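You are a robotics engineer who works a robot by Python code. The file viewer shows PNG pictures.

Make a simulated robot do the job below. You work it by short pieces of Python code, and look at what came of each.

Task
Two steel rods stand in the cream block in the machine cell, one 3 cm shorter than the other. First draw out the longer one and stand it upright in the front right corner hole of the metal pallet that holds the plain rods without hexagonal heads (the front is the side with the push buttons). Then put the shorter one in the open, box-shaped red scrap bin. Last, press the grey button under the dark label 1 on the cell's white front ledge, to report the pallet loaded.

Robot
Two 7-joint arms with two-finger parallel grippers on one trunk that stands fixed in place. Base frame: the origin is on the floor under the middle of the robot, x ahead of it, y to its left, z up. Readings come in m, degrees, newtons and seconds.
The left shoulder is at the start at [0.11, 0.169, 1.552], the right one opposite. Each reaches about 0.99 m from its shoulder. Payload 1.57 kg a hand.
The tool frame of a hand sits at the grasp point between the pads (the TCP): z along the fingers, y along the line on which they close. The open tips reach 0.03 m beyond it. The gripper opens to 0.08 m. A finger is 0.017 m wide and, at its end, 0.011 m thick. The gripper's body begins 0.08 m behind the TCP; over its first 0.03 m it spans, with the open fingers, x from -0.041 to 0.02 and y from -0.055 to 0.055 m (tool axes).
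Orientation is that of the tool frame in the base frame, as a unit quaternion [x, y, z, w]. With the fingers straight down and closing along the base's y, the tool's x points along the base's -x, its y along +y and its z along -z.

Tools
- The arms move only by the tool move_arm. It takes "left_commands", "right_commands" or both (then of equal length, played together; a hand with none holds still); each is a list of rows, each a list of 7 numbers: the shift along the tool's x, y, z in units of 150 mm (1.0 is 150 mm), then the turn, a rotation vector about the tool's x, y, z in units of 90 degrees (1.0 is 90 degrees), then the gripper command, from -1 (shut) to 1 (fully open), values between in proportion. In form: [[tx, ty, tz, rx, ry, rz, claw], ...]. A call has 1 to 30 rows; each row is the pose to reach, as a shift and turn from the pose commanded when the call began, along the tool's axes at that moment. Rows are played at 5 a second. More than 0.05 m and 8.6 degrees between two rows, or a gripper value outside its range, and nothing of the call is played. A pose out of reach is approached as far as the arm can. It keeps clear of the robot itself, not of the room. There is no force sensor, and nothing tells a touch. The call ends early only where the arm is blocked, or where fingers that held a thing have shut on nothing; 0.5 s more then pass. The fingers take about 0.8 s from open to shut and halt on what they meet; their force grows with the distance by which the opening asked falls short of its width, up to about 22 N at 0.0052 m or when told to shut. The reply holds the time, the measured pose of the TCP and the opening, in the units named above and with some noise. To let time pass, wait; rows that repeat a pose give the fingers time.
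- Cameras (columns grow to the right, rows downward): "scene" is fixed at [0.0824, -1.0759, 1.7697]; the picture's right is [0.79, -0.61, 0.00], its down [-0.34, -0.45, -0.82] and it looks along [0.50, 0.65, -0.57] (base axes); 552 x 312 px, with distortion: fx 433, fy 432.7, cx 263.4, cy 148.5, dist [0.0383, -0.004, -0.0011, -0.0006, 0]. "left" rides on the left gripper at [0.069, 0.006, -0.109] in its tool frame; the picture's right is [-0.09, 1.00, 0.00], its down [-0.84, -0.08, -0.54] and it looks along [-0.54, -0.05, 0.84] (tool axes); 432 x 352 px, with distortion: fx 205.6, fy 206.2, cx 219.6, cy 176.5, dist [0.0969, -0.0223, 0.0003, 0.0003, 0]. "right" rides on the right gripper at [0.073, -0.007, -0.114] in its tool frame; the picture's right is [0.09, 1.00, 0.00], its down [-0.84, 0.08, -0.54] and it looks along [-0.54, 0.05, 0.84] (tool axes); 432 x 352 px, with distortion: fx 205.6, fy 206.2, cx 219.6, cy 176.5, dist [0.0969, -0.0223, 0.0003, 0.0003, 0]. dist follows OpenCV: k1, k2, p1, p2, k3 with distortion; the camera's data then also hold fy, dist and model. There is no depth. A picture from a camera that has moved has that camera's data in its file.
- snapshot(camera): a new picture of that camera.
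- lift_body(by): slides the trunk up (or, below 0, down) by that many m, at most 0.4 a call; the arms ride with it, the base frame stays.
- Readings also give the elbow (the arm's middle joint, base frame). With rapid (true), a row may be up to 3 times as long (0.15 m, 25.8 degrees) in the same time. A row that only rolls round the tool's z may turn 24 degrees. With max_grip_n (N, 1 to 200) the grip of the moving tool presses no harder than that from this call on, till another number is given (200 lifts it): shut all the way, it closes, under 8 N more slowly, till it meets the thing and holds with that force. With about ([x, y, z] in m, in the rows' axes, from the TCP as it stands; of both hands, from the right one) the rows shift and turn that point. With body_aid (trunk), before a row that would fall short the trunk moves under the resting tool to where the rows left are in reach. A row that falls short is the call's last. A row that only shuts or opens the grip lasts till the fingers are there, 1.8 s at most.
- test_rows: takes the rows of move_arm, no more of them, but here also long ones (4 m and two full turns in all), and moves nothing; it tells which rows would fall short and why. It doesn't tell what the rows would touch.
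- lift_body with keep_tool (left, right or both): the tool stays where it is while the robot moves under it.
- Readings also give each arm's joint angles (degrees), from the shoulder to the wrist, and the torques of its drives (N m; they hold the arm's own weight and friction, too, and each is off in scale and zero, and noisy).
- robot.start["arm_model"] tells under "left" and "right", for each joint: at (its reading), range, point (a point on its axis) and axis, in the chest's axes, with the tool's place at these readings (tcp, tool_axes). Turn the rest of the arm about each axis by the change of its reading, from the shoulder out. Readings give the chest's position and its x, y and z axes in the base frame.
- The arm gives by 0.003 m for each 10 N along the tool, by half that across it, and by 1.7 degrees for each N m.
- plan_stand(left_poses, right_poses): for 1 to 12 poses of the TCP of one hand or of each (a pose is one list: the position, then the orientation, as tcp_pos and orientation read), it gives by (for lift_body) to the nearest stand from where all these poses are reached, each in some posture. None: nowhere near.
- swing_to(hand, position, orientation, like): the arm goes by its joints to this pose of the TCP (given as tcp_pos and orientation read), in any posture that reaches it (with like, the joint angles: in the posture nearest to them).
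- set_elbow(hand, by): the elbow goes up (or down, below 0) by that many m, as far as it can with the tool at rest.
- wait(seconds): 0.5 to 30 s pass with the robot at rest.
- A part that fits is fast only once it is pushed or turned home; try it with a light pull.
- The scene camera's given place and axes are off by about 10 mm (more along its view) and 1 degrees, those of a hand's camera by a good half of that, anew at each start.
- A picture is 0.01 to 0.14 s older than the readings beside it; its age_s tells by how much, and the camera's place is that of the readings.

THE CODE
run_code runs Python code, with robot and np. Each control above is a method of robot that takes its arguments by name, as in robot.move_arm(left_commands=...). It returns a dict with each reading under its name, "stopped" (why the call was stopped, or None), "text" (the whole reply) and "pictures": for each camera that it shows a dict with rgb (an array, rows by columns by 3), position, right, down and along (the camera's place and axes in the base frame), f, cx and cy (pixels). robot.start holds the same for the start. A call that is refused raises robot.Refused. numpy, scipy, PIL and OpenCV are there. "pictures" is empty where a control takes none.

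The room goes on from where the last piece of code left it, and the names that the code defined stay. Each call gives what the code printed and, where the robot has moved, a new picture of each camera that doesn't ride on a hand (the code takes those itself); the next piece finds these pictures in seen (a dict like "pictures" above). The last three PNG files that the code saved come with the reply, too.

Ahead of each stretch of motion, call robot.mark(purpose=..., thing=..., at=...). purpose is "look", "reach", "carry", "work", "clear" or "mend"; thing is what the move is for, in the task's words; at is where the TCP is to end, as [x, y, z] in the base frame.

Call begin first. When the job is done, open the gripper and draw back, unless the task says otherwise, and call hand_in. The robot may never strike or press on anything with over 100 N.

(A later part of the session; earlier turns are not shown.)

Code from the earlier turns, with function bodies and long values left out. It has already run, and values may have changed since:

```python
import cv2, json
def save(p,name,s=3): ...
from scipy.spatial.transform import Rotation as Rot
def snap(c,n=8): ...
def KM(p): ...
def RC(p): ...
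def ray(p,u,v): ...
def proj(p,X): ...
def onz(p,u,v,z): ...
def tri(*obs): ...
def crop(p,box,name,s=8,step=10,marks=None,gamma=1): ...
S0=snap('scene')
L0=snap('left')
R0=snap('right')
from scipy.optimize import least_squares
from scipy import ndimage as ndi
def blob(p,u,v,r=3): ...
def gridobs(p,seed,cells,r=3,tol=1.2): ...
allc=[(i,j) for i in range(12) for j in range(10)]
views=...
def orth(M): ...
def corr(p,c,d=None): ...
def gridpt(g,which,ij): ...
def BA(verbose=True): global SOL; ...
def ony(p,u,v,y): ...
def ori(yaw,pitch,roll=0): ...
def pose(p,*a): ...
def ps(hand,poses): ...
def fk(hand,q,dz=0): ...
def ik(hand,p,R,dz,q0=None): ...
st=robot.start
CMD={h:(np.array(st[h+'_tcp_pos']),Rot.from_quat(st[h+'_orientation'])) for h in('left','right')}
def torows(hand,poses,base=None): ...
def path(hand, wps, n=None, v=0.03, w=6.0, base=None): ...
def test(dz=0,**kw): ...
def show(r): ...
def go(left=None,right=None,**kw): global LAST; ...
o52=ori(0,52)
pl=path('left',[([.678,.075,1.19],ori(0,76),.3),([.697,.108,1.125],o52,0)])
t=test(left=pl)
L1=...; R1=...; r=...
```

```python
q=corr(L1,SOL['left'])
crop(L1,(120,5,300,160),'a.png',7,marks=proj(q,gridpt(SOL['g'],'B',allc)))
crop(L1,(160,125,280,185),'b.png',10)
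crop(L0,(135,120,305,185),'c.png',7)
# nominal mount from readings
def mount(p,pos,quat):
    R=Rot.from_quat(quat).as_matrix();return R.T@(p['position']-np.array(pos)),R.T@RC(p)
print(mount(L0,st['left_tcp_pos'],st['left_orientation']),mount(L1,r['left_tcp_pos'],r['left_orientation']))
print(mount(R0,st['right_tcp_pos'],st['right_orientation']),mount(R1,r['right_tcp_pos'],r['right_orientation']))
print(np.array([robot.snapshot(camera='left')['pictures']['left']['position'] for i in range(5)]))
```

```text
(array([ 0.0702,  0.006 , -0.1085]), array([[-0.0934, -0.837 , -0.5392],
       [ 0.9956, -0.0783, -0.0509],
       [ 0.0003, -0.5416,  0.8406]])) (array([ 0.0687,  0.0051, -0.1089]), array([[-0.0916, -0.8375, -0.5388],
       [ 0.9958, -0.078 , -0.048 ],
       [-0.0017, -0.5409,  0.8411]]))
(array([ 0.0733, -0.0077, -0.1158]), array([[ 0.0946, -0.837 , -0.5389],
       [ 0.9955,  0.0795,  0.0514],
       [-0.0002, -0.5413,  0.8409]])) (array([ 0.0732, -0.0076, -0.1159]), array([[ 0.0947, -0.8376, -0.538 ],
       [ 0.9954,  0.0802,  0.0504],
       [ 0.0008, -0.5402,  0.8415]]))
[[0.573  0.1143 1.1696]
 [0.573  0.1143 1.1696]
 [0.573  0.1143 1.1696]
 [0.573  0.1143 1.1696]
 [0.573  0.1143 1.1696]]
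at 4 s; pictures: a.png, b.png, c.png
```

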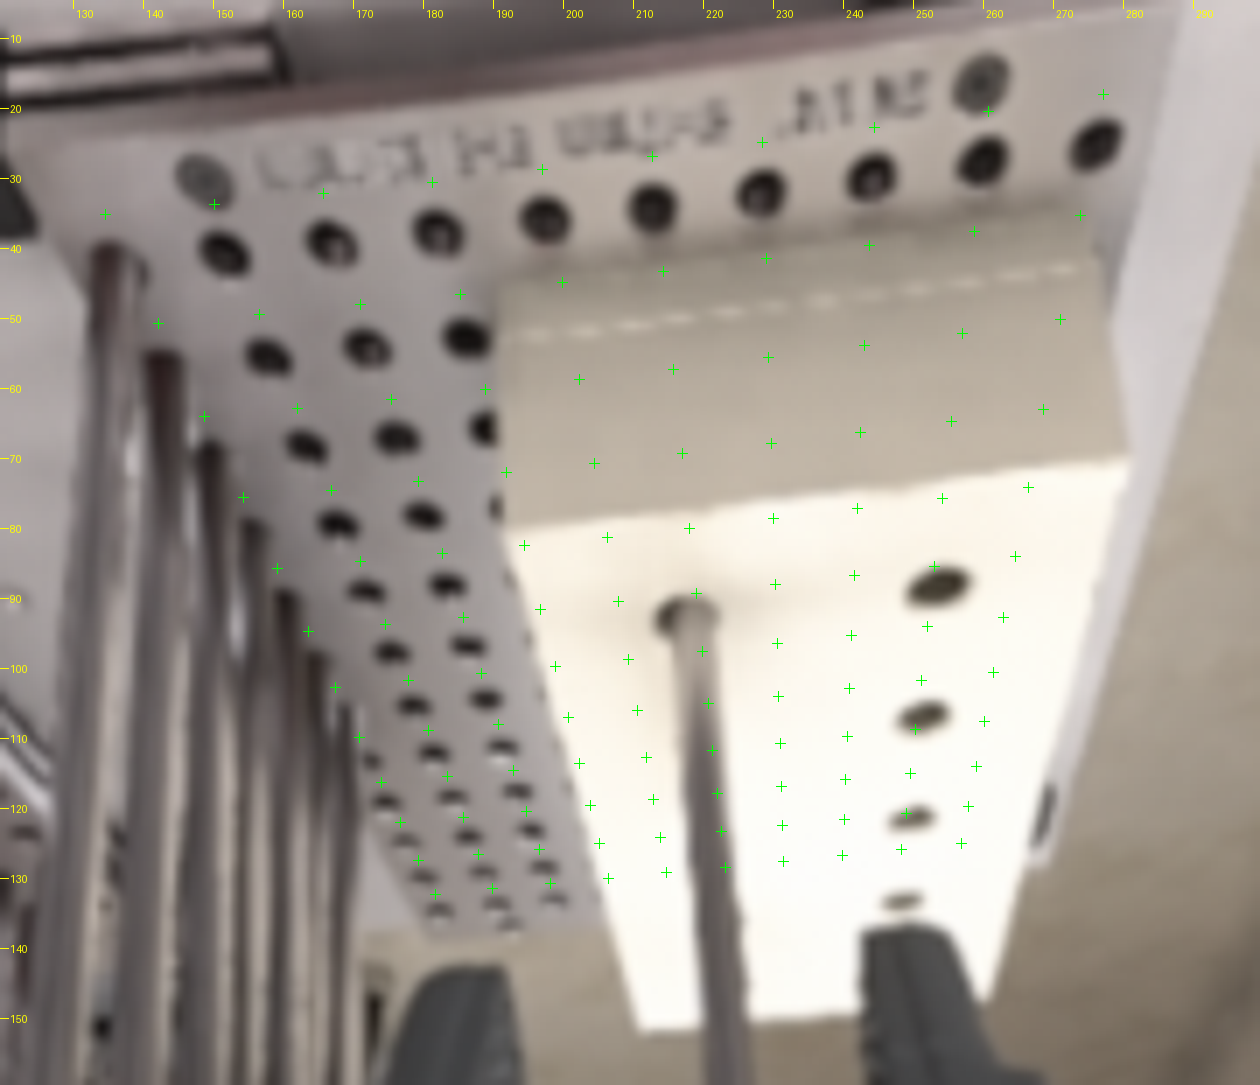

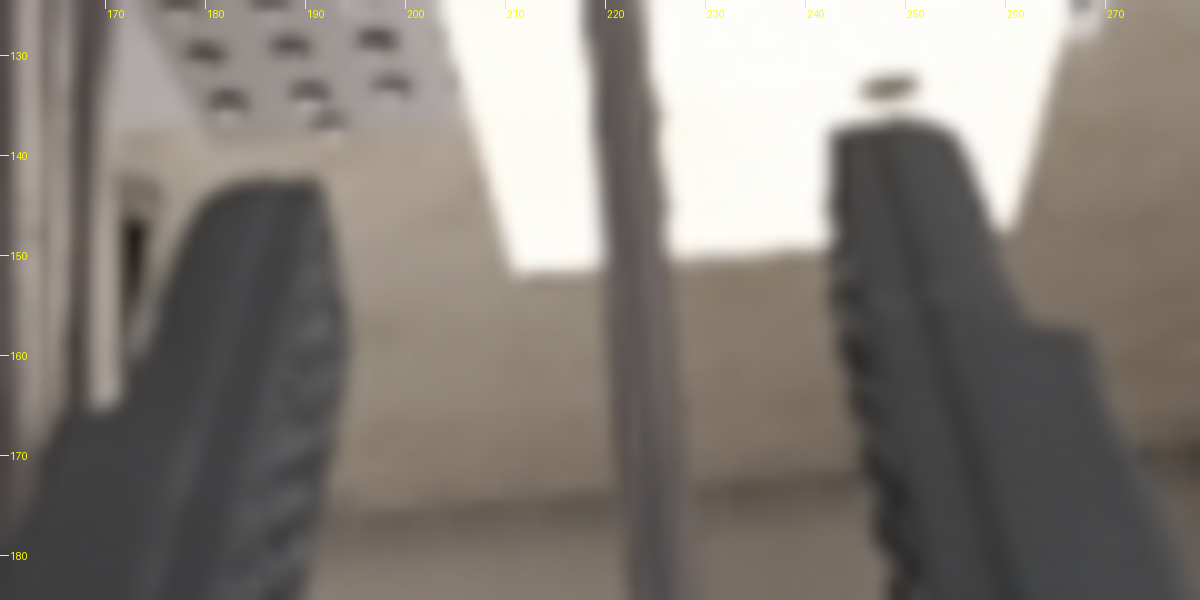

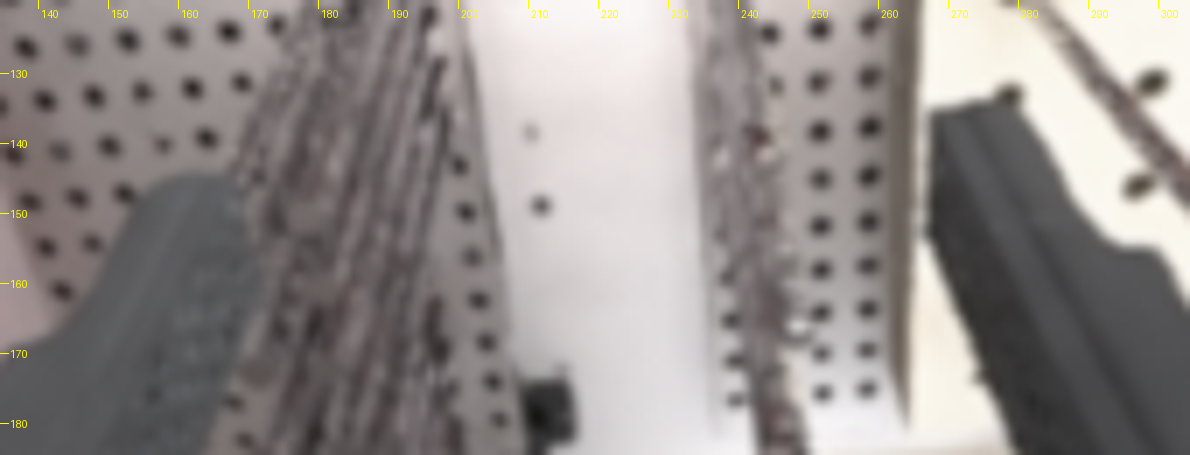

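```python
MS={'left':[mount(L0,st['left_tcp_pos'],st['left_orientation']),mount(L1,r['left_tcp_pos'],r['left_orientation'])],'right':[mount(R0,st['right_tcp_pos'],st['right_orientation']),mount(R1,r['right_tcp_pos'],r['right_orientation'])]}
MT={'left':(np.array([.0692,.0058,-.1088]),orth(sum(m[1] for m in MS['left']))),'right':(np.array([.073,-.0073,-.1144]),orth(sum(m[1] for m in MS['right'])))}
def toolof(p,h):
    R=orth(RC(p))@MT[h][1].T;return p['position']-R@MT[h][0],Rot.from_matrix(R)
def toolcam(h,c):
    q=dict(L0);q['position']=MT[h][0];q['right'],q['down'],q['along']=MT[h][1].T;return corr(q,c)
B_L1=gridobs(L1,{(0,1):(151.7,40.7),(0,9):(276,25),(5,1):(175.5,97.7),(5,2):(186.4,96.7),(1,3):(186,52.8),(0,5):(212.7,34.2)},[(0,j) for j in range(1,10)]+[(i,j) for i in range(1,6) for j in(1,2)],r=5)
print(len(B_L1))
views['L1']=dict(p=L1,cam='left',A={},B=B_L1,pts={'h00':(217.7,92.6),'h01':blob(L1,253.5,88.3,6)[:2],'h11':blob(L1,251.5,106.8,5)[:2],'h21':blob(L1,249.7,121.3,4)[:2],'bc0':(191.5,80.3),'bc1':(281,69.8),'th':blob(L1,98.8,59.5,4)[:2]})
views['L0']['pts'].update(h01=blob(L0,301,115,4)[:2],h11=(299,131.2),h21=(297,146),th=blob(L0,207.5,117,3)[:2])
q=corr(L1,SOL['left']);print(proj(q,gridpt(SOL['g'],'A',[(0,7),(0,6),(1,7)])))
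views['L1']['A']={(0,7):blob(L1,21,50.7,5)[:2]}
def fing(X,Q):
    q=toolcam('left',X['left']);a=X['ftL']
    P_=[[a[0],s*(w+a[1]),a[2]] for w in(.02,.04) for s in(-1,1)]
    o=np.array([(191.7,142.4),(242.4,137.4),(167,144.7),(267.3,135.2)])
    S_=[[X[k][0],s*X[k][1],X[k][2]] for k in('sc1','sc2') for s in(-1,1)]
    return np.r_[((proj(q,P_)-o)/np.array([.4,.4,1,.4])[:,None]).ravel(),(a-[.0085,0,.03])/[.001,.0007,.002],((proj(q,S_)-[(150.2,267.5),(270,260.3),(100.8,272),(323,258.5)])/.6).ravel()]
extra=[dict(init={'ftL':np.array([.0085,0,.03]),'sc1':np.array([.02,.016,-.085]),'sc2':np.array([.02,.03,-.085])},f=fing)]
BA()
print(toolof(L1,'left')[0])
```

```text
19
[[16.058  44.4936]
 [ 0.1913 45.7237]
 [32.4379 59.2404]]
cost 45.66725030886542 447
scene [ 0.0041 -0.0016  0.0116 -0.002   0.0055  0.0142] +- [0.0058 0.0056 0.0081 0.0039 0.0043 0.0041]
left [ 0.0025  0.0037 -0.0213 -0.0141 -0.0038  0.0036] +- [0.0006 0.0013 0.0019 0.0037 0.0033 0.0024]
right [ 0.0025  0.0017  0.0038  0.0083 -0.003  -0.0101] +- [0.0028 0.0025 0.0033 0.0039 0.0044 0.004 ]
g [ 0.7155 -0.2021  0.0004  0.9723  0.0172  0.016   0.7154  0.0304 -0.001 ] +- [0.0018 0.0013 0.0035 0.0018 0.0001 0.0001 0.0016 0.0006 0.0037]
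bc0 [0.723  0.0851 1.019 ] +- [0.002  0.0008 0.0021]
bc1 [0.7229 0.1744 1.0194] +- [0.002  0.0011 0.0021]
btn1 [ 0.6673 -0.5034  0.8769] +- [0.0036 0.0032 0.0051]
btn2 [ 0.6678 -0.5581  0.8752] +- [0.0036 0.0033 0.005 ]
h00 [0.7433 0.1101 1.0197] +- [0.002  0.0009 0.0021]
h01 [0.7439 0.1498 1.0192] +- [0.0021 0.001  0.0021]
h11 [0.7753 0.1498 1.0191] +- [0.0024 0.0011 0.0023]
h21 [0.8078 0.1499 1.0186] +- [0.0026 0.0012 0.0024]
r1t [0.7408 0.1129 1.2096] +- [0.0025 0.0019 0.0034]
th [ 0.7503 -0.0338  0.9499] +- [0.0024 0.0015 0.0029]
dL0 [ 0.0001 -0.      0.0001  0.001  -0.0015  0.0002] +- [0.0005 0.0005 0.0005 0.0018 0.002  0.0016]
dR0 [ 0.      0.     -0.     -0.0005  0.0004  0.0003] +- [0.0005 0.0005 0.0005 0.0021 0.0021 0.0021]
dL1 [-0.0001 -0.     -0.0001 -0.      0.0011 -0.0012] +- [0.0005 0.0005 0.0005 0.0017 0.002  0.0017]
ftL [0.009  0.001  0.0293] +- [0.0009 0.0004 0.0017]
sc1 [ 0.0184  0.019  -0.0887] +- [0.0026 0.0008 0.0024]
sc2 [ 0.0184  0.0347 -0.0887] +- [0.0024 0.0014 0.0023]
[0.6946 0.1085 1.1268]
at 4 s; pictures: none, as the robot has not moved
```

```python
def edges(p,a,b,hw,n=30,img=None):
    a=np.array(a,float);b=np.array(b,float);d=(b-a)/np.linalg.norm(b-a);nn=np.array([d[1],-d[0]])
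    g=p['rgbf'].mean(2) if img is None else img;out=[]
    for t in np.linspace(0,1,n):
        c=a+(b-a)*t;h=hw[0]+(hw[1]-hw[0])*t;s=np.arange(-h-3,h+3.01,.1)
        pr=np.mean([ndi.map_coordinates(g,[c[1]+s*nn[1]+k*d[1],c[0]+s*nn[0]+k*d[0]],order=3) for k in(-1,0,1)],0)
        gr=np.gradient(pr);l=np.argmin(np.where(s<-h*.4,gr,1e9));r_=np.argmax(np.where(s>h*.4,gr,-1e9))
        out.append((c+s[l]*nn,c+s[r_]*nn))
    return np.array(out)
E={'L1':edges(L1,(219.3,102),(230,236),(3,3.6)),'L0':edges(L0,(286,124),(318,162.5),(1.7,3)),'S0':edges(S0,(197.6,66),(201.5,97),(1,1))}
def linedist(q,uv,P0,d):
    r_=ray(q,*uv);n=np.cross(r_,d);n/=np.linalg.norm(n);return n@(q['position']-P0)
def f(a):
    P0=np.array([a[0],a[1],1.085]);d=np.array([a[2],a[3],1]);o=[]
    for k,e in E.items():
        q=views[k]['q'];D=np.linalg.norm(q['position']-P0)/q['f']
        o+=[linedist(q,uv,P0,d)/D for uv in e.mean(1)]
    return np.array(o)
s=least_squares(f,[.743,.111,0,0],loss='soft_l1',f_scale=.3,x_scale=.001);print(s.x,np.std(s.fun));ROD1=s.x
for k,e in E.items():
    print(k,np.median([abs(linedist(views[k]['q'],a,[*s.x[:2],1.085],[*s.x[2:],1])-linedist(views[k]['q'],b,[*s.x[:2],1.085],[*s.x[2:],1])) for a,b in e]))
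q=views['L1']['q']
print('hole dia',onz(q,216.2,34,.9723)-onz(q,209.2,34.5,.9723),'blk',onz(q,258.2,87.8,1.0195)-onz(q,248.8,88.8,1.0195))
def onx(p,u,v,x):
    d=ray(p,u,v); return p['position']+d*(x-p['position'][0])/d[0]
print('seam',onx(q,230,48.2,.723),'blk back',onz(q,211,152,1.0195))
crop(L1,(0,0,130,90),'a.png',10)
```

```text
[ 0.743   0.1115 -0.0135  0.0107] 0.29702855070265377
L1 0.006828582791566271
L0 0.005883224083673327
S0 0.006799253434015605
hole dia [0.0004 0.0072 0.    ] blk [0.0002 0.0102 0.    ]
seam [0.723  0.127  0.9845] blk back [0.892  0.085  1.0195]
at 4 s; pictures: a.png
```

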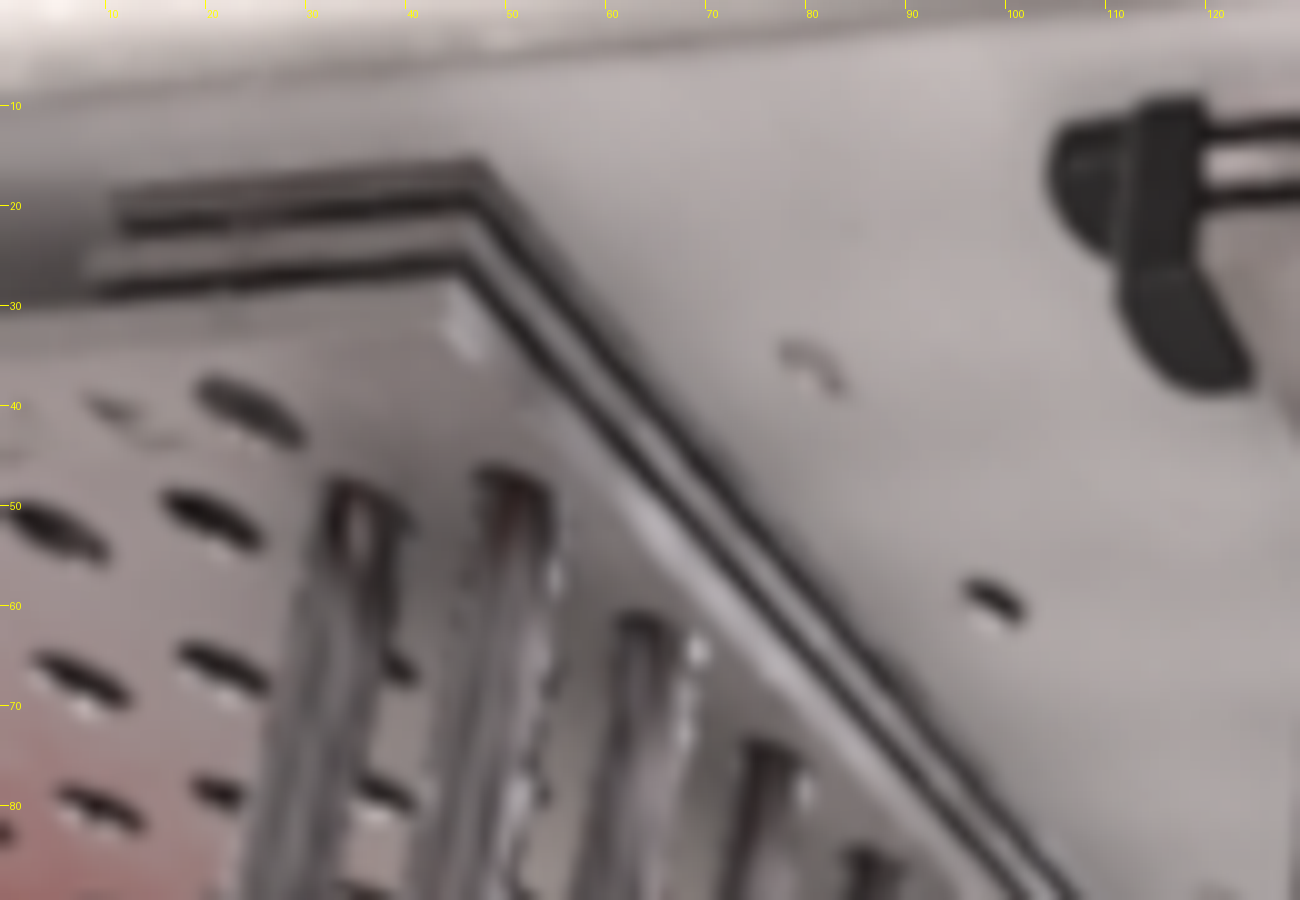

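```python
CMD['left']=(toolof(L1,'left')[0],CMD['left'][1])
pl=path('left',[([.7435,.111,1.088],o52,-.5)],n=5)
t=test(left=pl);print(len(pl),t)
if 'every row' in t:
    r=go(left=pl)
    L2=snap('left');print(toolof(L2,'left')[0]);MS['left'].append(mount(L2,r['left_tcp_pos'],r['left_orientation']))
    q=corr(L2,SOL['left'])
    crop(L2,(0,0,432,352),'a.png',3,20,marks=proj(q,[[ROD1[0]+ROD1[2]*z,ROD1[1]+ROD1[3]*z,1.085+z] for z in(-.065,-.03,0,.03)]+[SOL['h01'],SOL['h11'],SOL['h21']]))
```

```text
5 every row is in reach
left err [ 0.0007  0.0006 -0.001 ] [ 0.07 -0.07  0.15]
stopped None; clock 5.3; left_tcp_pos [0.7442, 0.1116, 1.087]; left_orientation [-0.001, 0.945, 0.001, 0.326]; left_grip_width 0.0193; left_joint angles [19.9, 11.4, -26.7, 19.4, -42.4, -26.2, -8.0]; left_joint torques [0.85, 11.46, -4.4, 3.0, 0.24, 0.45, -0.18]; left_elbow [0.3981, 0.0858, 1.232]; right_tcp_pos [0.5192, -0.4874, 1.2859]; right_orientation [0.001, 1.0, 0.001, 0.0]; right_grip_width 0.08; right_joint angles [-19.9, 37.7, 35.4, 5.5, -24.8, -39.2, -61.3]; right_joint torques [0.36, 7.18, -3.74, 2.91, 0.06, 0.06, -0.09]; right_elbow [0.4244, -0.3182, 1.5053]; left joints allow a turn about the tool's z of [190.0, -180.0]; trunk travel left (down, up) [-0.866, 0.024]; chest position [0.0047, -0.0001, 1.4671]; 
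[0.7436 0.1131 1.0875]
at 5 s; pictures: scene, a.png
```

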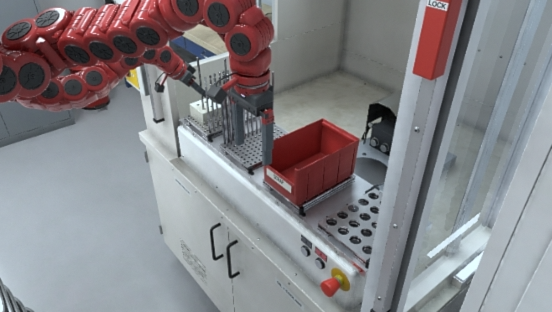

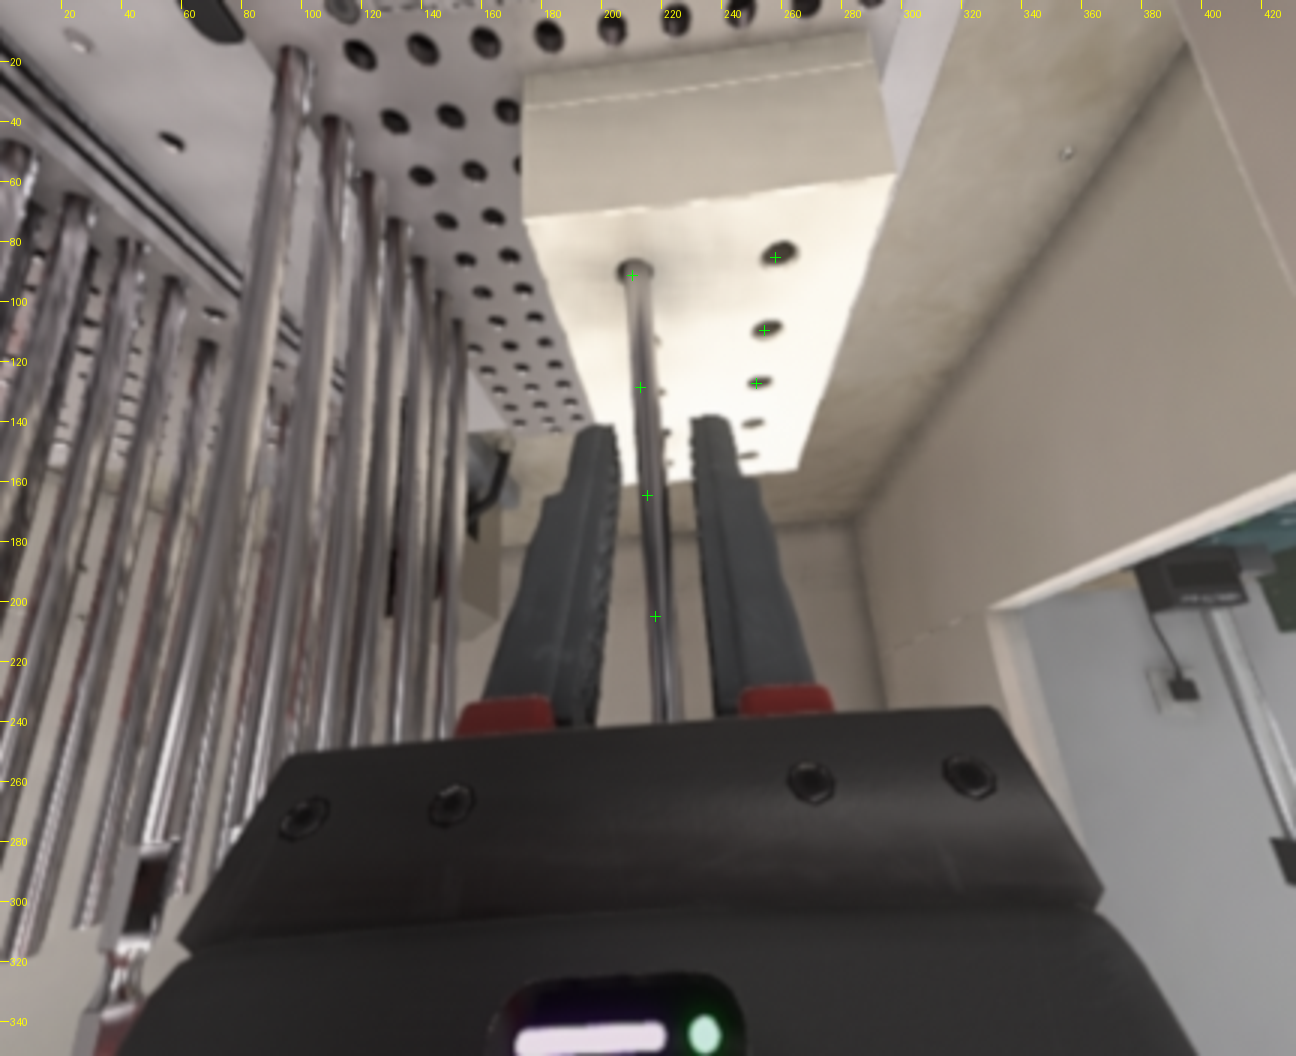

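```python
rL2=r
p0=CMD['left'][0]+[-.0005,-.0012,0]
r=go(left=[(p0,o52,-1),(p0,o52,-1)])
rL3=r
L3=snap('left');S3=snap('scene');print(toolof(L3,'left')[0]);MS['left'].append(mount(L3,r['left_tcp_pos'],r['left_orientation']))
crop(L3,(90,0,310,250),'a.png',5,20)
crop(S3,(150,45,240,135),'b.png',10)
```

```text
left err [ 0.0007  0.002  -0.0003] [ 0.22 -0.07  0.07]
stopped None; clock 5.9; left_tcp_pos [0.7437, 0.1118, 1.0877]; left_orientation [0.0, 0.945, 0.002, 0.326]; left_grip_width 0.007; left_joint angles [19.8, 11.4, -26.7, 19.4, -42.5, -26.2, -7.8]; left_joint torques [-0.03, 9.43, -4.54, 0.99, 0.18, -0.36, -0.12]; left_elbow [0.3973, 0.0873, 1.2331]; right_tcp_pos [0.519, -0.4875, 1.2859]; right_orientation [0.001, 1.0, 0.001, 0.0]; right_grip_width 0.08; right_joint angles [-19.8, 37.7, 35.4, 5.5, -24.8, -39.2, -61.3]; right_joint torques [0.06, 7.63, -3.89, 2.98, 0.05, 0.07, -0.09]; right_elbow [0.4244, -0.3182, 1.5053]; left joints allow a turn about the tool's z of [190.0, -180.0]; trunk travel left (down, up) [-0.866, 0.024]; chest position [0.0046, -0.0001, 1.4672]; 
[0.7437 0.1098 1.0876]
at 6 s; pictures: scene, a.png, b.png
```

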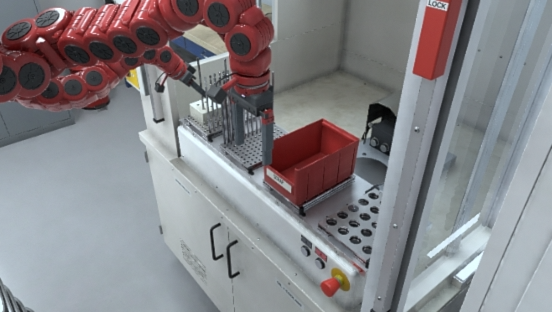

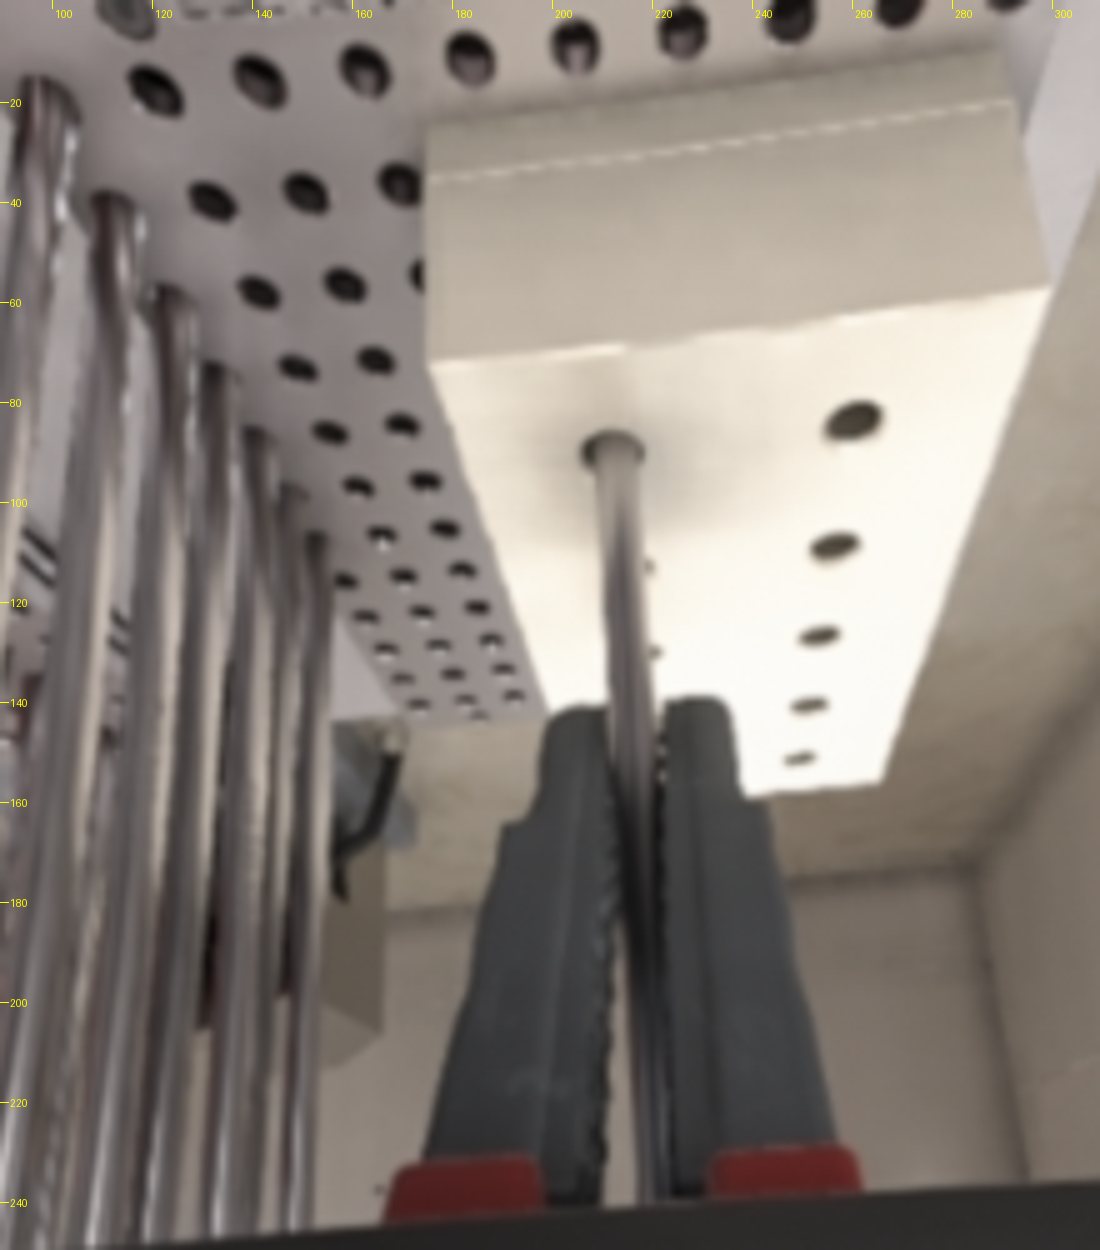

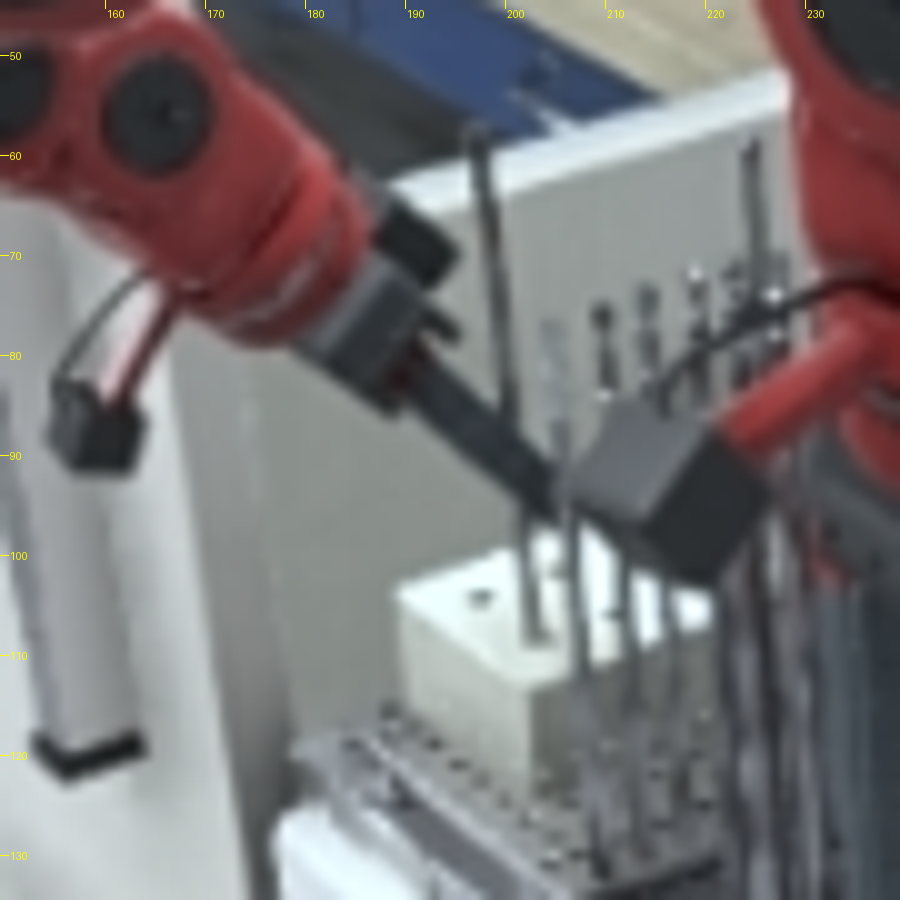

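```python
p0=CMD['left'][0]
def carry(yaw,xb):
    return path('left',[(p0+[0,0,.03],o52,-1),(p0+[0,0,.058],o52,-1),([.70,.10,1.152],o52,-1),([xb,.04,1.135],ori(yaw*.25,52),-1),([xb,-.085,1.12],ori(yaw*.7,52),-1),([.69,-.165,1.113],ori(yaw*.95,52),-1),([.7148,-.203,1.105],ori(yaw,52),-1)],v=.02)
for yaw in(0,-15,-25):
    for xb in(.66,.668):
        pl=carry(yaw,xb);print(yaw,xb,len(pl),test(left=pl+[([.7148,-.203,1.05],ori(yaw,52),-1)])[:200])
print(np.array([p[0] for p in pl]))
print([ps('left',[pose([.715,-.203,1.055],y,52)]) for y in(0,-10,-15,-20,-25,-30)])
```

```text
0 0.66 24 every row is in reach
0 0.668 24 every row is in reach
-15 0.66 24 every row is in reach
-15 0.668 24 every row is in reach
-25 0.66 24 every row is in reach
-25 0.668 24 every row is in reach
[[ 0.743   0.1098  1.0929]
 [ 0.743   0.1098  1.1074]
 [ 0.743   0.1098  1.1283]
 [ 0.743   0.1098  1.1461]
 [ 0.7282  0.1074  1.15  ]
 [ 0.7043  0.1018  1.1519]
 [ 0.6909  0.0927  1.1506]
 [ 0.6792  0.0764  1.1454]
 [ 0.6708  0.0568  1.1391]
 [ 0.668   0.0378  1.1346]
 [ 0.668   0.0194  1.1316]
 [ 0.668   0.0003  1.129 ]
 [ 0.668  -0.0193  1.1267]
 [ 0.668  -0.0391  1.1246]
 [ 0.668  -0.0589  1.1226]
 [ 0.668  -0.0783  1.1207]
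 [ 0.6688 -0.0974  1.1189]
 [ 0.6725 -0.1166  1.1174]
 [ 0.6784 -0.1356  1.116 ]
 [ 0.6854 -0.1539  1.1143]
 [ 0.6929 -0.1713  1.1121]
 [ 0.7029 -0.1875  1.1089]
 [ 0.7117 -0.1992  1.106 ]
 [ 0.7148 -0.203   1.105 ]]
[-0.2, -0.2, -0.2, -0.2, -0.1, -0.1]
at 6 s; pictures: scene
```

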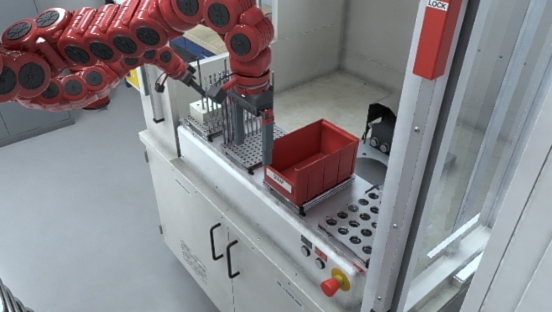

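```python
o25=ori(-25,52)
for e in([.715,-.203,1.02],[.73,-.21,1.03],[.75,-.22,1.02]): print(e,test(left=carry(-25,.663)+[(e,o25,-1)])[:200])
robot.mark(purpose='carry',thing='longer steel rod, out of the block to the front right corner hole of the plain-rod pallet',at=[.715,-.202,1.06])
r=go(left=path('left',[(p0+[0,.0004,.058],o52,-1)],n=6));rL4=r
L4=snap('left');S4=snap('scene');print(toolof(L4,'left')[0]);MS['left'].append(mount(L4,r['left_tcp_pos'],r['left_orientation']))
crop(L4,(110,0,310,200),'a.png',6,20)
crop(S4,(150,25,240,135),'b.png',10)
```

```text
[0.715, -0.203, 1.02] every row is in reach
[0.73, -0.21, 1.03] every row is in reach
[0.75, -0.22, 1.02] left hand would fall short: row 25 (row 25: the arm can't take that pose from this posture; short by 0.013 m and 0.0 degrees; the last pose is in reach with the trunk moved by -0.05 m; with body_aid t
left err [-0.001   0.0002 -0.0015] [ 0.11 -0.07  0.04]
stopped None; clock 7.5; left_tcp_pos [0.742, 0.1104, 1.1445]; left_orientation [0.0, 0.945, 0.001, 0.326]; left_grip_width 0.0067; left_joint angles [17.0, 13.1, -27.4, 21.1, -44.4, -29.5, -9.2]; left_joint torques [0.52, 12.85, -3.76, 3.29, 0.3, 0.82, -0.11]; left_elbow [0.4095, 0.0796, 1.2682]; right_tcp_pos [0.519, -0.4875, 1.2859]; right_orientation [0.001, 1.0, 0.001, 0.0]; right_grip_width 0.08; right_joint angles [-19.9, 37.7, 35.4, 5.5, -24.8, -39.2, -61.4]; right_joint torques [-0.19, 7.12, -3.66, 3.08, 0.04, 0.07, -0.08]; right_elbow [0.4216, -0.32, 1.5054]; left joints allow a turn about the tool's z of [160.0, -180.0]; trunk travel left (down, up) [-0.866, 0.024]; chest position [0.0047, -0.0001, 1.4671]; 
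[0.7426 0.1116 1.145 ]
at 8 s; pictures: scene, a.png, b.png
```

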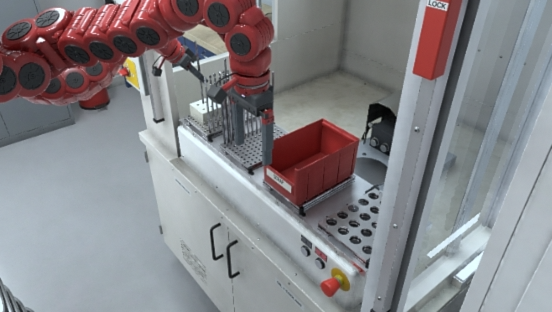

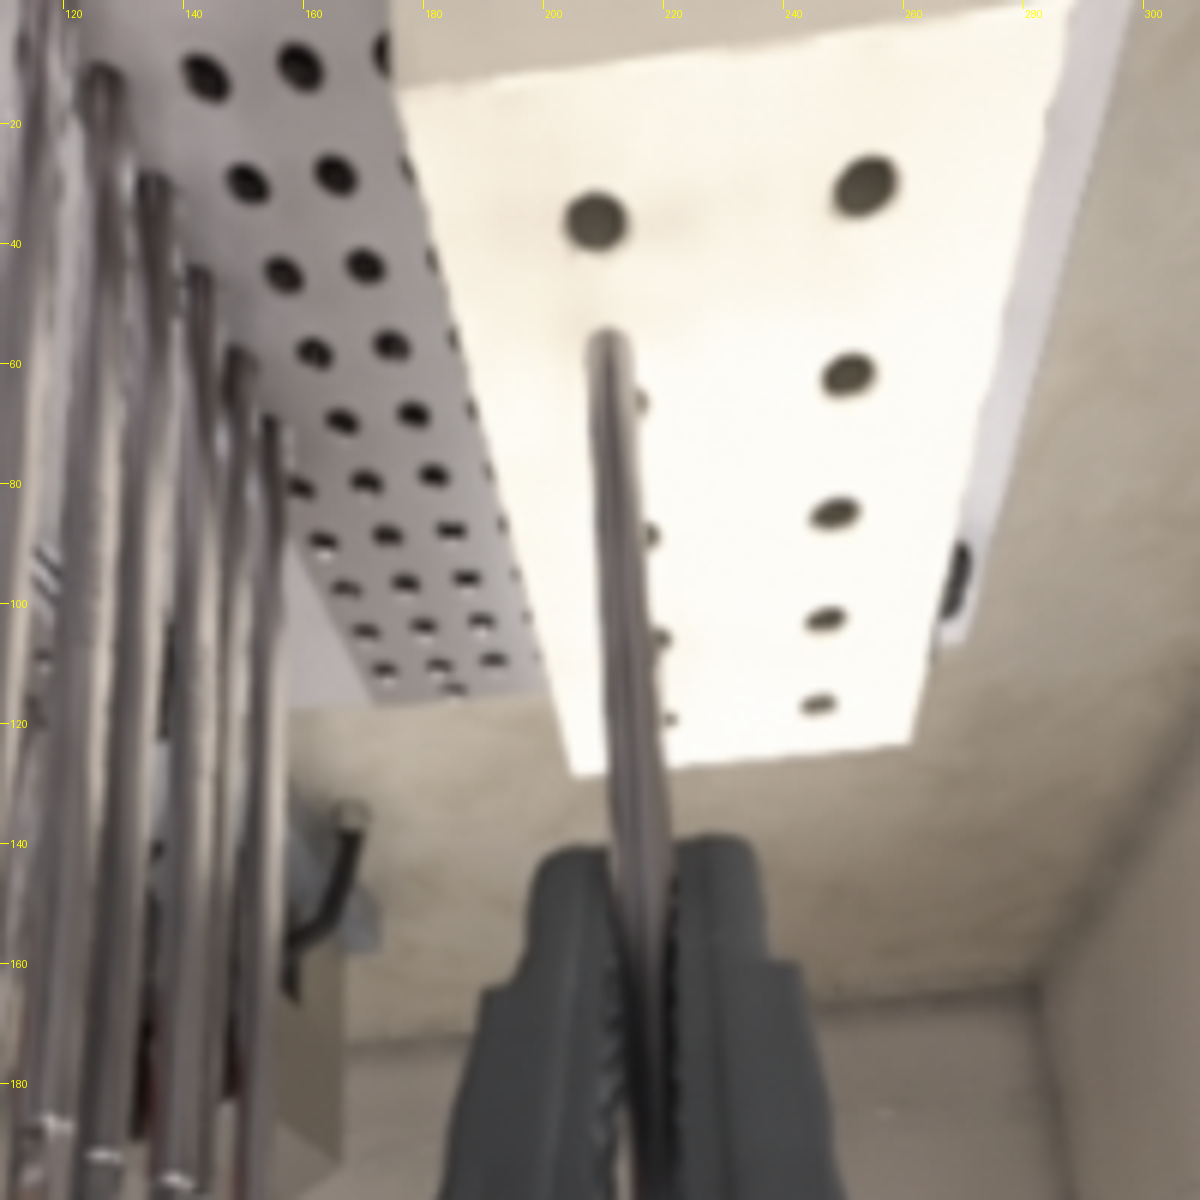

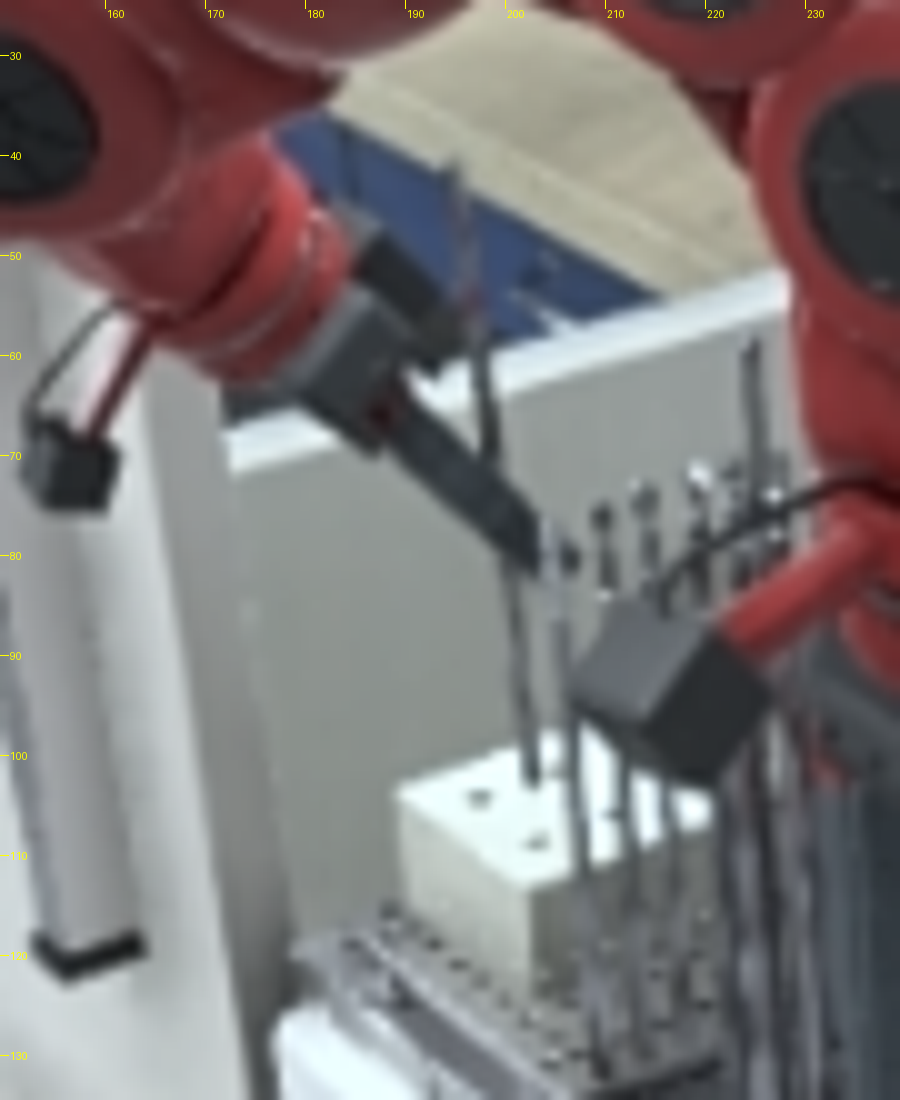

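```python
def ell(p,u,v,R):
    # centre of a dark hole from its outline
    g=p['rgbf'].mean(2)
    for it in range(2):
        pts=[]
        for a in np.radians(np.arange(0,360,12)):
            s=np.arange(0,R,.1);pr=ndi.map_coordinates(g,[v+s*np.sin(a),u+s*np.cos(a)],order=1)
            pr=ndi.gaussian_filter1d(pr,5);k=np.argmax(np.gradient(pr));pts.append((u+s[k]*np.cos(a),v+s[k]*np.sin(a)))
        e=cv2.fitEllipse(np.array(pts,np.float32));u,v=e[0]
    return (u,v),np.array(pts)
def holes(p,h,w,cells,tol=3):
    q=corr(p,SOL[h]);out={}
    for c in cells:
        X=gridpt(SOL['g'],w,c)[0];uv=proj(q,X)[0];R=np.linalg.norm(proj(q,X+[0,.004,0])[0]-uv)*1.25+2
        if not(R<uv[0]<431-R and R<uv[1]<351-R):continue
        e,_=ell(p,*uv,R)
        if np.linalg.norm(e-uv)<tol: out[c]=e
    return out
cB=[(0,j) for j in range(1,5)]+[(i,j) for i in range(1,6) for j in(1,2)]
views['L2']=dict(p=L2,cam='left',A={},B=holes(L2,'left','B',cB),pts={'h01':ell(L2,259.3,84,9)[0],'h11':ell(L2,255.3,109,8)[0],'h21':ell(L2,252.7,127,7)[0]})
views['L3']=dict(p=L3,cam='left',A={},B=holes(L3,'left','B',cB),pts={'h01':ell(L3,260.3,83.6,9)[0],'h11':ell(L3,256.4,108.7,8)[0],'h21':ell(L3,253.5,126.7,7)[0]})
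views['L4']=dict(p=L4,cam='left',A={},B=holes(L4,'left','B',cB),pts={'h00':ell(L4,209,36.4,9)[0],'h01':ell(L4,253.7,30.5,9)[0],'h11':ell(L4,251,62,8)[0],'h21':ell(L4,248.6,85,7)[0]})
import re
BA()
q=views['L4']['q'];qs=views['S0']['q']
tp,tR=toolof(corr(L4,np.zeros(6),SOL['dL4']),'left');print(tp,tR.as_quat())
tip=tri((q,210.8,56.5),(qs,202.7,102.6));print(tip,tip[0]-tp)
print([onz(q,*uv,SOL['h00'][2]) for uv in((247,102.6),(245.8,116.8))])
crop(L4,(195,25,230,75),'a.png',20)
```

```text
cost 56.06447413915254 557
scene [ 0.0042 -0.0006  0.0055 -0.0022  0.0065  0.0144] +- [0.0058 0.0055 0.0073 0.0039 0.0042 0.0039]
left [ 0.0026  0.0037 -0.0221 -0.0159 -0.0044  0.0046] +- [0.0005 0.0012 0.0017 0.0028 0.0031 0.0021]
right [ 0.0006  0.0011  0.0022  0.0082 -0.0041 -0.0094] +- [0.0025 0.0024 0.0031 0.0038 0.0044 0.0039]
g [ 0.7161 -0.2033 -0.0008  0.971   0.0172  0.0161  0.7163  0.0303 -0.0017] +- [0.0017 0.0011 0.0032 0.0015 0.0001 0.0001 0.0015 0.0005 0.0032]
bc0 [0.7239 0.0853 1.018 ] +- [0.0019 0.0007 0.0019]
bc1 [0.7239 0.1751 1.0184] +- [0.002  0.0009 0.002 ]
btn1 [ 0.6673 -0.5061  0.8755] +- [0.0035 0.0029 0.005 ]
btn2 [ 0.6678 -0.561   0.8738] +- [0.0034 0.0029 0.0049]
h00 [0.7441 0.1104 1.0187] +- [0.0018 0.0006 0.0019]
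h01 [0.7449 0.1506 1.0176] +- [0.0019 0.0006 0.0018]
h11 [0.7766 0.1504 1.0182] +- [0.0021 0.0006 0.0018]
h21 [0.8091 0.1504 1.0179] +- [0.0023 0.0007 0.0019]
r1t [0.7416 0.1134 1.2092] +- [0.0024 0.0019 0.0034]
th [ 0.7513 -0.0342  0.9486] +- [0.0023 0.0014 0.0027]
dL0 [ 0.0001 -0.0001  0.0002  0.0009 -0.0013  0.0002] +- [0.0005 0.0005 0.0005 0.0017 0.0018 0.0014]
dR0 [ 0.      0.      0.     -0.0005  0.0004  0.0003] +- [0.0005 0.0005 0.0005 0.0021 0.0021 0.0021]
dL1 [ 0.0003  0.0001 -0.0006  0.0005  0.0015 -0.0004] +- [0.0004 0.0004 0.0005 0.0014 0.0016 0.0013]
dL2 [-0.0002 -0.0005  0.0002 -0.001  -0.0003 -0.0003] +- [0.0004 0.0004 0.0004 0.0018 0.0016 0.0015]
dL3 [-0.0003  0.0011  0.0002  0.0015 -0.0004  0.0005] +- [0.0004 0.0005 0.0004 0.0019 0.0016 0.0015]
dL4 [ 0.0001 -0.0003 -0.     -0.0004  0.0001 -0.0009] +- [0.0004 0.0004 0.0004 0.0017 0.0016 0.0017]
ftL [0.0089 0.001  0.029 ] +- [0.0009 0.0004 0.0017]
sc1 [ 0.0185  0.0191 -0.0892] +- [0.0025 0.0008 0.0022]
sc2 [ 0.0185  0.0348 -0.0893] +- [0.0023 0.0013 0.0021]
[0.7427 0.1112 1.1449] [-0.0005  0.9453  0.0004  0.3263]
(array([0.7452, 0.1111, 1.0408]), [0.0009, 0.0009]) [ 0.0025 -0.0001 -0.1041]
[array([0.8396, 0.1499, 1.0187]), array([0.8718, 0.1498, 1.0187])]
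at 8 s; pictures: a.png
```

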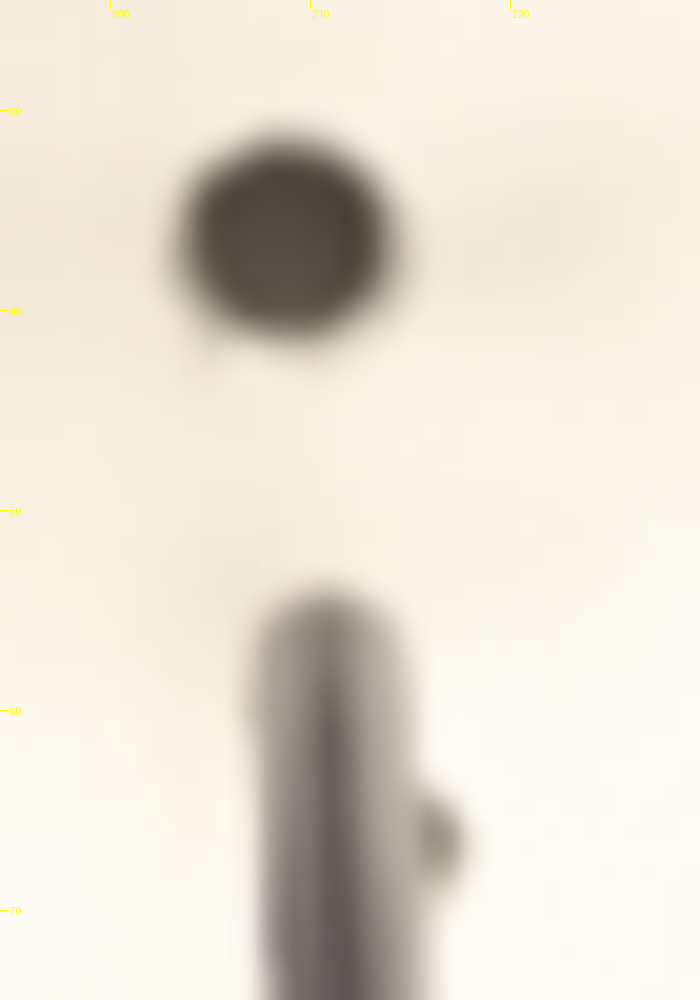

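```python
R4=snap('right')
oI=ori(-25,52.7)
pl=path('left',[([.698,.10,1.146],o52,-1),([.663,.04,1.135],ori(-6,52),-1),([.663,-.085,1.12],ori(-17,52.3),-1),([.69,-.168,1.108],ori(-23,52.6),-1),([.7161,-.2033,1.089],oI,-1)],v=.026)
t=test(left=pl);print(len(pl),t)
if 'every row' in t:
    r=go(left=pl);rL5=r
    L5=snap('left');S5=snap('scene');R5=snap('right');print(toolof(L5,'left')[0]);MS['left'].append(mount(L5,r['left_tcp_pos'],r['left_orientation']))
    crop(L5,(0,0,432,352),'a.png',3,20)
    crop(L5,(170,10,270,100),'b.png',12)
    crop(R5,(305,165,375,235),'c.png',14)
```

```text
17 every row is in reach
left err [-0.0007  0.0012 -0.0017] [0.23 0.12 0.21]
stopped None; clock 11.5; left_tcp_pos [0.7154, -0.2021, 1.0873]; left_orientation [0.204, 0.926, -0.067, 0.311]; left_grip_width 0.0067; left_joint angles [-0.2, 20.5, -23.3, 7.7, -30.6, -21.1, 16.1]; left_joint torques [-0.09, 14.41, -2.61, 6.26, -0.23, 0.74, -0.07]; left_elbow [0.4217, -0.0183, 1.2829]; right_tcp_pos [0.5192, -0.4879, 1.2863]; right_orientation [0.001, 1.0, 0.001, 0.0]; right_grip_width 0.08; right_joint angles [-19.8, 37.7, 35.3, 5.5, -24.7, -39.3, -61.4]; right_joint torques [0.42, 7.23, -3.7, 3.09, 0.02, 0.09, -0.06]; right_elbow [0.4232, -0.3192, 1.5076]; left joints allow a turn about the tool's z of [210.0, -160.0]; trunk travel left (down, up) [-0.866, 0.024]; chest position [0.0047, -0.0011, 1.4657]; 
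[ 0.7164 -0.2017  1.0879]
at 11 s; pictures: scene, a.png, b.png, c.png
```

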